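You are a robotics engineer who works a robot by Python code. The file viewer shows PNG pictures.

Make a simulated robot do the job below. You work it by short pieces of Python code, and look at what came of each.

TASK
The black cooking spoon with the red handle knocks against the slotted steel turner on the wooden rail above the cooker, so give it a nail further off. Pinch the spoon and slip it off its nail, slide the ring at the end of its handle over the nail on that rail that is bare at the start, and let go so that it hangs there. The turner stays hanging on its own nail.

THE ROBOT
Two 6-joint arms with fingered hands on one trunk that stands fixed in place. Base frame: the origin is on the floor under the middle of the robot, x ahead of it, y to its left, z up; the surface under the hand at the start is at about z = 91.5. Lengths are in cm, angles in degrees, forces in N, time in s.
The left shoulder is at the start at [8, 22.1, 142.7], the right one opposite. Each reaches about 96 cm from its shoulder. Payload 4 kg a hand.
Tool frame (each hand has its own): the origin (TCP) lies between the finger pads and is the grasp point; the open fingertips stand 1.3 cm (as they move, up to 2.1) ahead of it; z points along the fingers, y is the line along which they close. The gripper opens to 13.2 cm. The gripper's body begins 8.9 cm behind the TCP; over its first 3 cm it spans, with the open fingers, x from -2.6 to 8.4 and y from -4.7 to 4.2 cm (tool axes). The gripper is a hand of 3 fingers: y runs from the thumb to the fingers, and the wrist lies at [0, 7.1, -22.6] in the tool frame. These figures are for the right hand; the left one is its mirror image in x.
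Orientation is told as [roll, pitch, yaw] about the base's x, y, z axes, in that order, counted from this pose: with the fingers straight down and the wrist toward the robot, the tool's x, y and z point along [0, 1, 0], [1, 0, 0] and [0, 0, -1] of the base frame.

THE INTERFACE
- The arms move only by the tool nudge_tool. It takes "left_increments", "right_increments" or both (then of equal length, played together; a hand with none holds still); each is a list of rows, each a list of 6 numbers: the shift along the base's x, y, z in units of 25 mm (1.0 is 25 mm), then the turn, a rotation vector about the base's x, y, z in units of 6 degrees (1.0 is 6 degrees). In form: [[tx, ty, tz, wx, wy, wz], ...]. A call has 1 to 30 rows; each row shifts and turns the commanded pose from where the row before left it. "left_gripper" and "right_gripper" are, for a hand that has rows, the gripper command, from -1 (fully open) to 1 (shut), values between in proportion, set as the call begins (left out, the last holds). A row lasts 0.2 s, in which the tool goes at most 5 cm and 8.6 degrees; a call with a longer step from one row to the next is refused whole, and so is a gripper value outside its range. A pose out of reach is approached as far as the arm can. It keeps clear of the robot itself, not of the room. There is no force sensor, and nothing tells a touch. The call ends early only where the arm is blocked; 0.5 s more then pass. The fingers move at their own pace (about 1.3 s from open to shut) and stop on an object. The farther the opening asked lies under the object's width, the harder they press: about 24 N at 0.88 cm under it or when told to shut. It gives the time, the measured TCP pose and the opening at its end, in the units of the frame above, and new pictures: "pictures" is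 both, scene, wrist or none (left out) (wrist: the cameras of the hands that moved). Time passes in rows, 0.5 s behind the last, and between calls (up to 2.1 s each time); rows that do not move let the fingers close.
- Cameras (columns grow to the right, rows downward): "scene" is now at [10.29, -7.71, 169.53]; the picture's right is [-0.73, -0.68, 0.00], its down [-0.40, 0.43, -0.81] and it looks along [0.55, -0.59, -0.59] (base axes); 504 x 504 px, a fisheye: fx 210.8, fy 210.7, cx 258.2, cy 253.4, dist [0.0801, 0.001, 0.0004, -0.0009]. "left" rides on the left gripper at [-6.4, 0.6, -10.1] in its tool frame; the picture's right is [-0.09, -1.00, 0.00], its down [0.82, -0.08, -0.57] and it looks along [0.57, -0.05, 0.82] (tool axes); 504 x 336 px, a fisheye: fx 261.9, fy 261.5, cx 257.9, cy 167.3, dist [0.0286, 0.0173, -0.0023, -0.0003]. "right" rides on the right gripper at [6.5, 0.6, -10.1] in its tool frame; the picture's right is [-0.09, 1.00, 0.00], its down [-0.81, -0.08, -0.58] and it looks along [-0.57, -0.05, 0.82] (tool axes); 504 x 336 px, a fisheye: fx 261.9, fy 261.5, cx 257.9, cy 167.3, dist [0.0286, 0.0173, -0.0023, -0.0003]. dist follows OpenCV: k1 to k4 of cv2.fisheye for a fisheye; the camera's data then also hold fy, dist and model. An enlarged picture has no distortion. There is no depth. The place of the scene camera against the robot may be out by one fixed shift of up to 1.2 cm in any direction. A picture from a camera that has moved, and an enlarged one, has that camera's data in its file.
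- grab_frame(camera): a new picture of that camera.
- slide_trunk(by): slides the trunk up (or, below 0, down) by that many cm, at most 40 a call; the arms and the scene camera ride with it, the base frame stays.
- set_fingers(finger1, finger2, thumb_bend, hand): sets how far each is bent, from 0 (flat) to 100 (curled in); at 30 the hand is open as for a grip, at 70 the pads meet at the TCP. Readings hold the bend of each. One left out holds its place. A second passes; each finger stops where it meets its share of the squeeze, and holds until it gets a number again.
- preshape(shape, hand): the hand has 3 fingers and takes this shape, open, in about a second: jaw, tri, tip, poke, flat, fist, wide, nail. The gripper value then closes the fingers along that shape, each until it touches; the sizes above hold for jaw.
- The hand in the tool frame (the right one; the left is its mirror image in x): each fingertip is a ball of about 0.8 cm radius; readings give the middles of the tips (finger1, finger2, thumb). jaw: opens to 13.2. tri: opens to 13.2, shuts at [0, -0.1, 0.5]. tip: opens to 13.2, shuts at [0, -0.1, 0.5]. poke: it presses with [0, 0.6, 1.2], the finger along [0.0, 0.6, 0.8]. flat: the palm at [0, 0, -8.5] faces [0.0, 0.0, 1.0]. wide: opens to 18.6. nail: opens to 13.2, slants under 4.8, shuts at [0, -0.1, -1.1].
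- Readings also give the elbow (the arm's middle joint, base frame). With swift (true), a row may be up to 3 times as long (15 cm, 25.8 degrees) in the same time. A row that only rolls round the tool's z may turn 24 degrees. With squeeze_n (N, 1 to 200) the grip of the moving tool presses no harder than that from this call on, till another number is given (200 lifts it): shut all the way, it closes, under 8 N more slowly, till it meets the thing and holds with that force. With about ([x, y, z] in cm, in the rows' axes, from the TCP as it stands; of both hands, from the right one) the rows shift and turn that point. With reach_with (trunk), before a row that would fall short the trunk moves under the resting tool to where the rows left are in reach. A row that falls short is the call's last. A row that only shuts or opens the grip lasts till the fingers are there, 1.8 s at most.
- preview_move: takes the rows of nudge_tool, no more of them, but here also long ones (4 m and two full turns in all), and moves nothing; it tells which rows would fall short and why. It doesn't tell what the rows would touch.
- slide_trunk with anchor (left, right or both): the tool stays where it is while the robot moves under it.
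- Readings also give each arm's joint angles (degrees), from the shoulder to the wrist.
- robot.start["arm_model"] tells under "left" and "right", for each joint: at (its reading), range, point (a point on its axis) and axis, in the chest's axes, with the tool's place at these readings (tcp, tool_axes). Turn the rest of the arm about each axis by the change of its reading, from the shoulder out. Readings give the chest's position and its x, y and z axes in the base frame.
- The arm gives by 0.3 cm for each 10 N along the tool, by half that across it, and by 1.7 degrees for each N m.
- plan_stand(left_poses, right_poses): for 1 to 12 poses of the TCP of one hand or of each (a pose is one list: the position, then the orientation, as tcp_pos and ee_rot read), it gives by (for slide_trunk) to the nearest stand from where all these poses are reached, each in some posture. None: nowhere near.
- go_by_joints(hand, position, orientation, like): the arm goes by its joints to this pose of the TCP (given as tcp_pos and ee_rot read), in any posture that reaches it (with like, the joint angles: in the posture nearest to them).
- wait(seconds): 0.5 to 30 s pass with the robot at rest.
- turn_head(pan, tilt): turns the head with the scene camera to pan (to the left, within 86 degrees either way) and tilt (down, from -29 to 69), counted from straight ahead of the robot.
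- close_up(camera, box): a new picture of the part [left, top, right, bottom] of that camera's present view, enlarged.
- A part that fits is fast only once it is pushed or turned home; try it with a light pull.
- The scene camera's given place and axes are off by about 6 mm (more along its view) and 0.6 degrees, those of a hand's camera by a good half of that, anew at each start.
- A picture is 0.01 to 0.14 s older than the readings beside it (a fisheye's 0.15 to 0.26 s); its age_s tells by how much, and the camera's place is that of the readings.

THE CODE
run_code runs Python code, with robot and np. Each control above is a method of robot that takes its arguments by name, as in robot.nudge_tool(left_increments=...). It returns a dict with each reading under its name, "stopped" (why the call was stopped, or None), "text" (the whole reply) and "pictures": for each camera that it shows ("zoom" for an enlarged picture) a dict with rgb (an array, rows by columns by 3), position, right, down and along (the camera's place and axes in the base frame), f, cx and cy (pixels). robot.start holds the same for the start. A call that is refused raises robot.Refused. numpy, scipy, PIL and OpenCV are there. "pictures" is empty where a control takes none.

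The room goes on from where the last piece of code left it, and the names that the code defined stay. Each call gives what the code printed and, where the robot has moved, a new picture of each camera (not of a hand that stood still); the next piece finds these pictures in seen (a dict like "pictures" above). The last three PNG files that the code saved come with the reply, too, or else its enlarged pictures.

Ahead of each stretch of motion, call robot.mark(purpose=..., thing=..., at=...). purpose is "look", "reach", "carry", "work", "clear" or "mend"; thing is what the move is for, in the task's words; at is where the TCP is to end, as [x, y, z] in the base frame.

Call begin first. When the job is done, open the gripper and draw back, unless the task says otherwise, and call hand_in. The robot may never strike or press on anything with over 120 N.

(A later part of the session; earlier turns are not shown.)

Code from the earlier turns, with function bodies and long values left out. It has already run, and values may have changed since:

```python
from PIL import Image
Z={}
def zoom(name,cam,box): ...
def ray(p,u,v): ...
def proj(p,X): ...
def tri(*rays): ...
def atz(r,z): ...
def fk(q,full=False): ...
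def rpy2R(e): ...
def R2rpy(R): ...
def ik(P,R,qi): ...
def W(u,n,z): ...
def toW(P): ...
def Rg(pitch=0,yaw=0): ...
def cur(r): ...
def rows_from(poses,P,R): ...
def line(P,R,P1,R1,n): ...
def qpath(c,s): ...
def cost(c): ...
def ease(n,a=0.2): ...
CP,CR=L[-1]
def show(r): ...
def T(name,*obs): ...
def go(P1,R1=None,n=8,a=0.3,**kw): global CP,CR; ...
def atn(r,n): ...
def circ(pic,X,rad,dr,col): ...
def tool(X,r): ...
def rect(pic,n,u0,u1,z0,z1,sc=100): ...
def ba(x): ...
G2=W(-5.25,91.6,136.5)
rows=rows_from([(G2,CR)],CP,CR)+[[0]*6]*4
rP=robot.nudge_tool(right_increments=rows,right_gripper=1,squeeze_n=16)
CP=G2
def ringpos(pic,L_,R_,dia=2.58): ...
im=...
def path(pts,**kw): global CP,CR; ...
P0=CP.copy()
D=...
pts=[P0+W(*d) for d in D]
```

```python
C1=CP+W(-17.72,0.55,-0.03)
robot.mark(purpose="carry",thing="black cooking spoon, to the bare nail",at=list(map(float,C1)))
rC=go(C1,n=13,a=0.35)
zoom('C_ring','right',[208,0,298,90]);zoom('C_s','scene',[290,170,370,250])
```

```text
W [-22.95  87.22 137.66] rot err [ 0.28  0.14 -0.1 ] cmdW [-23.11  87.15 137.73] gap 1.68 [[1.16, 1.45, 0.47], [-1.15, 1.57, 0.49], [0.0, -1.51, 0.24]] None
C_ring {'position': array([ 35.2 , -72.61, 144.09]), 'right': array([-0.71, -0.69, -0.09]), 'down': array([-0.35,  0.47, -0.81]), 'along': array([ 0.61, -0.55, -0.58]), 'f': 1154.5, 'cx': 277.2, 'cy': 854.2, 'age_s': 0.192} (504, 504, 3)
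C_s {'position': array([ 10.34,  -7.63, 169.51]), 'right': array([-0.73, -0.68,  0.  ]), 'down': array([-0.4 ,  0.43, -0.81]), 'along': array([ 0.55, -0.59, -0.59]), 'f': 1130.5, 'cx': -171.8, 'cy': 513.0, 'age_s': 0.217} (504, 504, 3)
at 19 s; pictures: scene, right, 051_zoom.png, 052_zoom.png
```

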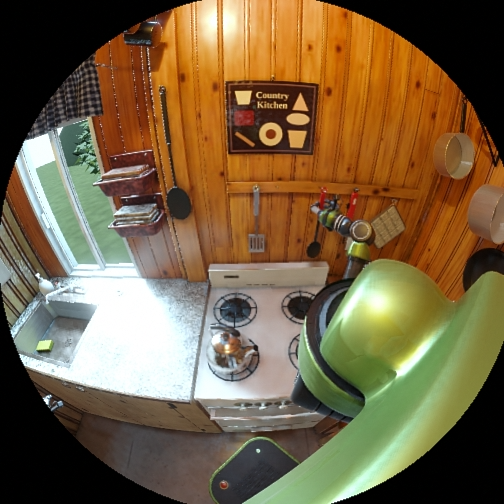

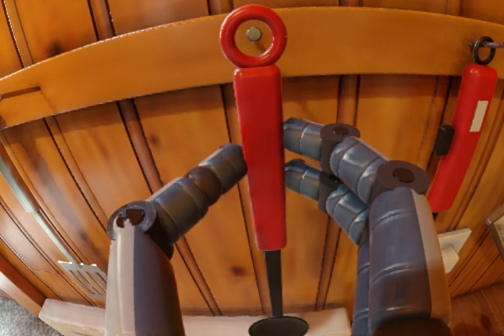

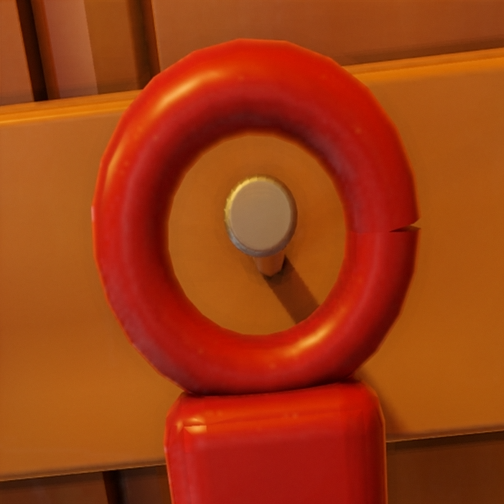

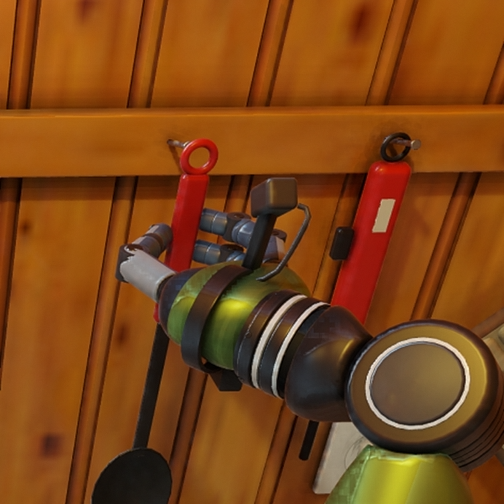

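```python
ro=ringpos(Z['O_ring'],(105,232),(428,222));ho=ringpos(Z['O_ring'],(238,220),(312,217),.7)
rc_=ringpos(Z['C_ring'],(94,234),(419,224));hc=ringpos(Z['C_ring'],(225,217),(297,214),.7)
print(toW(ro),toW(ho),toW(ho-ro));print(toW(rc_),toW(hc),toW(hc-rc_))
hc2=T('bare head',('B_nail',503,203),('A_nail',265,232),('C_ring',260,214));print(toW(hc2-rc_))
im=np.hstack([rect(Z['C_ring'],toW(rc_)[1],-21.2,-25.2,144.7,140.7),rect(Z['C_ring'],toW(hc)[1],-21.2,-25.2,144.7,140.7)]).copy();im[::50,:]=im[::50,:]//2+100;im[:,::50]=im[:,::50]//2+100
Image.fromarray(im).save('rect.png')
```

```text
[ -5.47  87.14 142.82] [ -5.49  89.03 142.66] [-0.01  1.89 -0.16]
[-23.27  87.52 142.84] [-23.21  89.84 142.67] [ 0.06  2.32 -0.17]
bare head [-23.24  89.98 142.69] [0.03, 0.05, 0.04]
[ 0.03  2.46 -0.15]
at 19 s; pictures: rect.png
```

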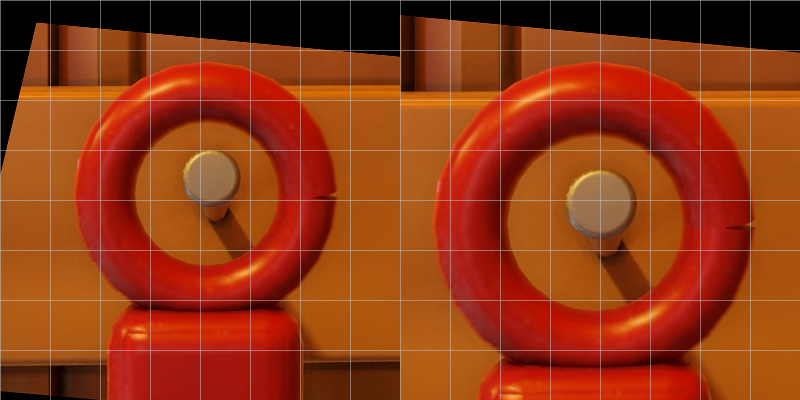

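```python
P0=CP.copy()
D=[(0.01,0.35,-0.02),(0.02,0.95,-0.05),(0.04,1.6,-0.10),(0.05,2.25,-0.19),(0.065,2.85,-0.31),(0.08,3.45,-0.44),(0.09,4.05,-0.57),(0.10,4.6,-0.70),(0.11,5.0,-0.85),(0.11,5.1,-1.05),(0.11,5.1,-1.18)]
pts=[P0+W(*d) for d in D]
robot.mark(purpose="carry",thing="black cooking spoon, its ring over the bare nail",at=list(map(float,pts[-1])))
rH=path(pts)
zoom('H_ring','right',[208,0,298,90]);zoom('H_s','scene',[300,172,342,214])
```

```text
W [-22.82  92.35 136.49] rot err [ 0.21  0.07 -0.1 ] cmdW [-23.    92.25 136.55] gap 1.68 [[1.16, 1.45, 0.47], [-1.15, 1.57, 0.49], [0.0, -1.51, 0.24]] None
H_ring {'position': array([ 38.9 , -76.22, 142.96]), 'right': array([-0.71, -0.69, -0.09]), 'down': array([-0.35,  0.47, -0.81]), 'along': array([ 0.61, -0.55, -0.58]), 'f': 1154.5, 'cx': 277.2, 'cy': 854.2, 'age_s': 0.206} (504, 504, 3)
H_s {'position': array([ 10.36,  -7.64, 169.51]), 'right': array([-0.73, -0.68,  0.  ]), 'down': array([-0.4 ,  0.43, -0.81]), 'along': array([ 0.55, -0.59, -0.59]), 'f': 1880.2, 'cx': -343.4, 'cy': 825.3, 'age_s': 0.231} (504, 504, 3)
at 21 s; pictures: scene, right, 055_zoom.png, 056_zoom.png
```

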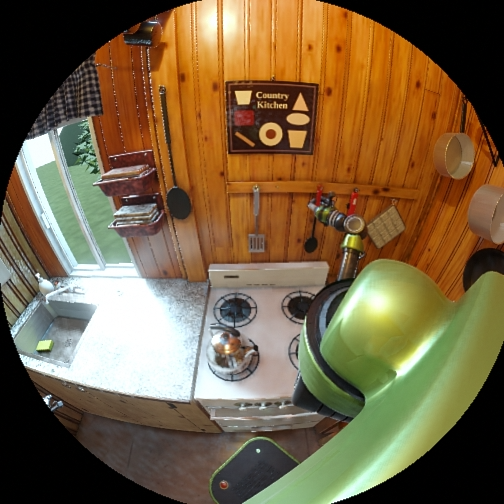

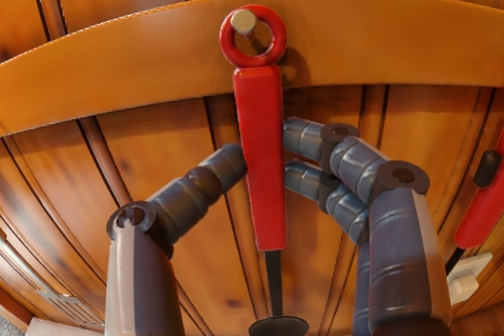

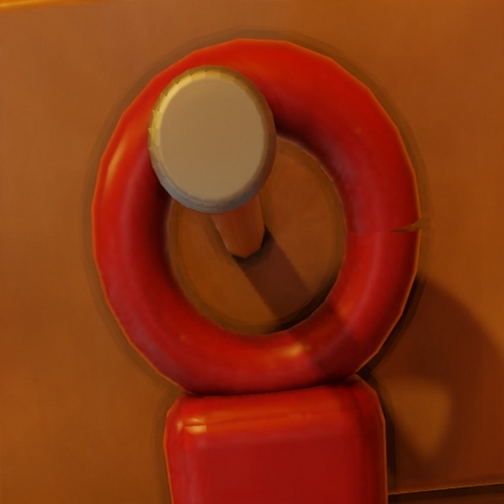

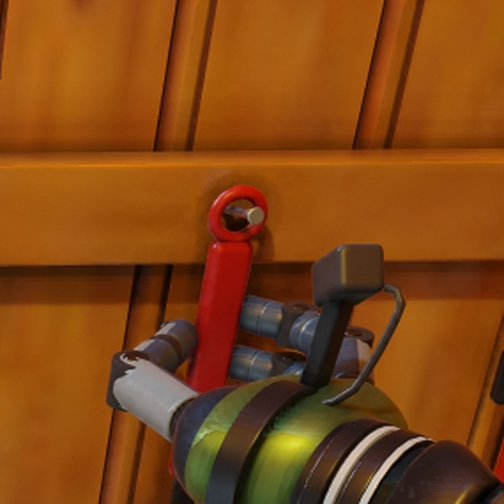

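```python
p1=CP+W(0.07,0,-0.17)
robot.mark(purpose="carry",thing="black cooking spoon, set on the bare nail",at=list(map(float,p1)))
r=path([p1])
E=CP+W(0,-15,0)
robot.mark(purpose="clear",thing="black cooking spoon",at=list(map(float,E)))
P0=CP.copy()
rE=path([P0]*3+[P0+(E-P0)*s for s in ease(10,0.35)],right_gripper=-1)
zoom('E_ring','right',[215,0,295,80]);zoom('E_s','scene',[240,165,370,295]);zoom('E_n','scene',[300,172,342,214])
```

```text
W [-22.8   92.32 136.36] rot err [ 0.21  0.07 -0.1 ] cmdW [-22.93  92.25 136.38] gap 1.68 [[1.16, 1.45, 0.47], [-1.15, 1.57, 0.49], [0.0, -1.51, 0.24]] None
W [-22.88  77.32 136.33] rot err [ 0.21  0.07 -0.1 ] cmdW [-22.93  77.25 136.38] gap 13.19 [[1.18, 7.44, 0.53], [-1.16, 7.48, 0.49], [0.03, -7.6, 0.32]] None
E_ring {'position': array([ 28.7 , -65.3 , 142.76]), 'right': array([-0.71, -0.69, -0.09]), 'down': array([-0.35,  0.47, -0.81]), 'along': array([ 0.61, -0.55, -0.58]), 'f': 1287.2, 'cx': 268.4, 'cy': 948.6, 'age_s': 0.217} (504, 504, 3)
E_s {'position': array([ 10.29,  -7.56, 169.52]), 'right': array([-0.73, -0.68,  0.  ]), 'down': array([-0.4 ,  0.43, -0.81]), 'along': array([ 0.55, -0.59, -0.59]), 'f': 729.0, 'cx': 65.7, 'cy': 346.7, 'age_s': 0.209} (504, 504, 3)
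E_n {'position': array([ 10.29,  -7.56, 169.52]), 'right': array([-0.73, -0.68,  0.  ]), 'down': array([-0.4 ,  0.43, -0.81]), 'along': array([ 0.55, -0.59, -0.59]), 'f': 1880.2, 'cx': -343.4, 'cy': 825.3, 'age_s': 0.209} (504, 504, 3)
at 26 s; pictures: scene, right, 060_zoom.png, 061_zoom.png, 062_zoom.png
```

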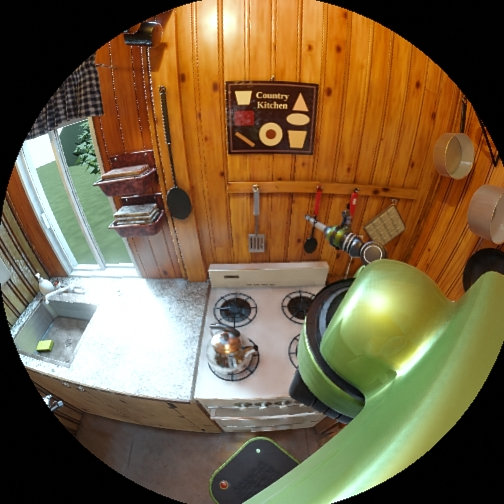

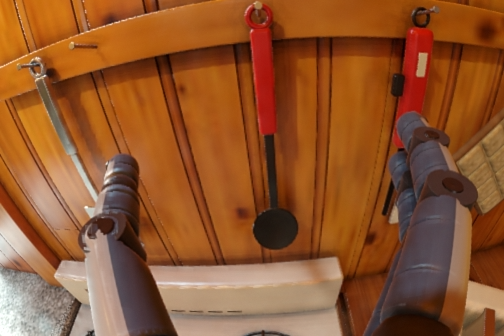

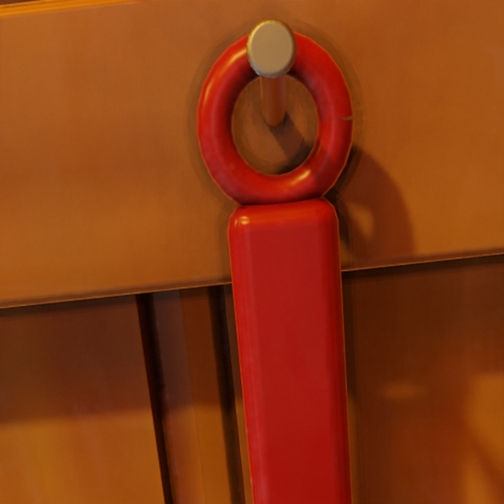

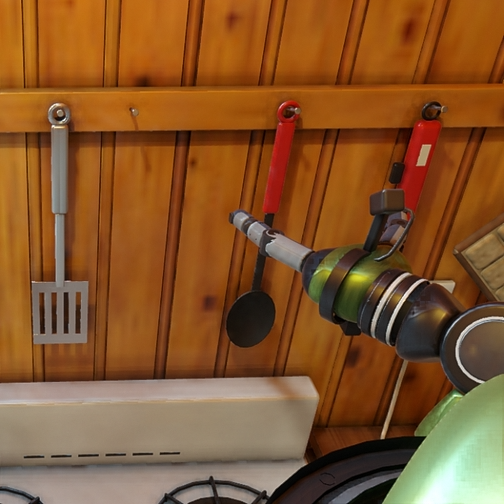

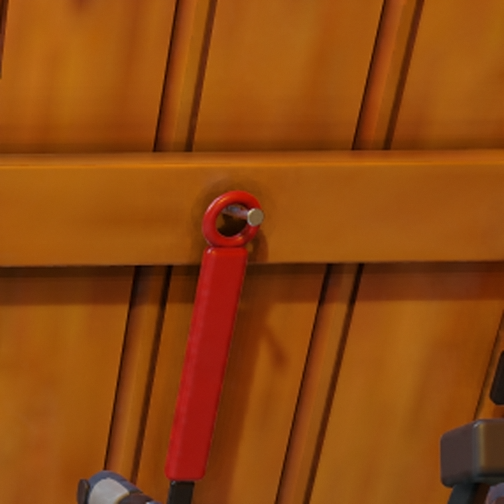

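Request:
hand_in()

```text
Handed in.
```

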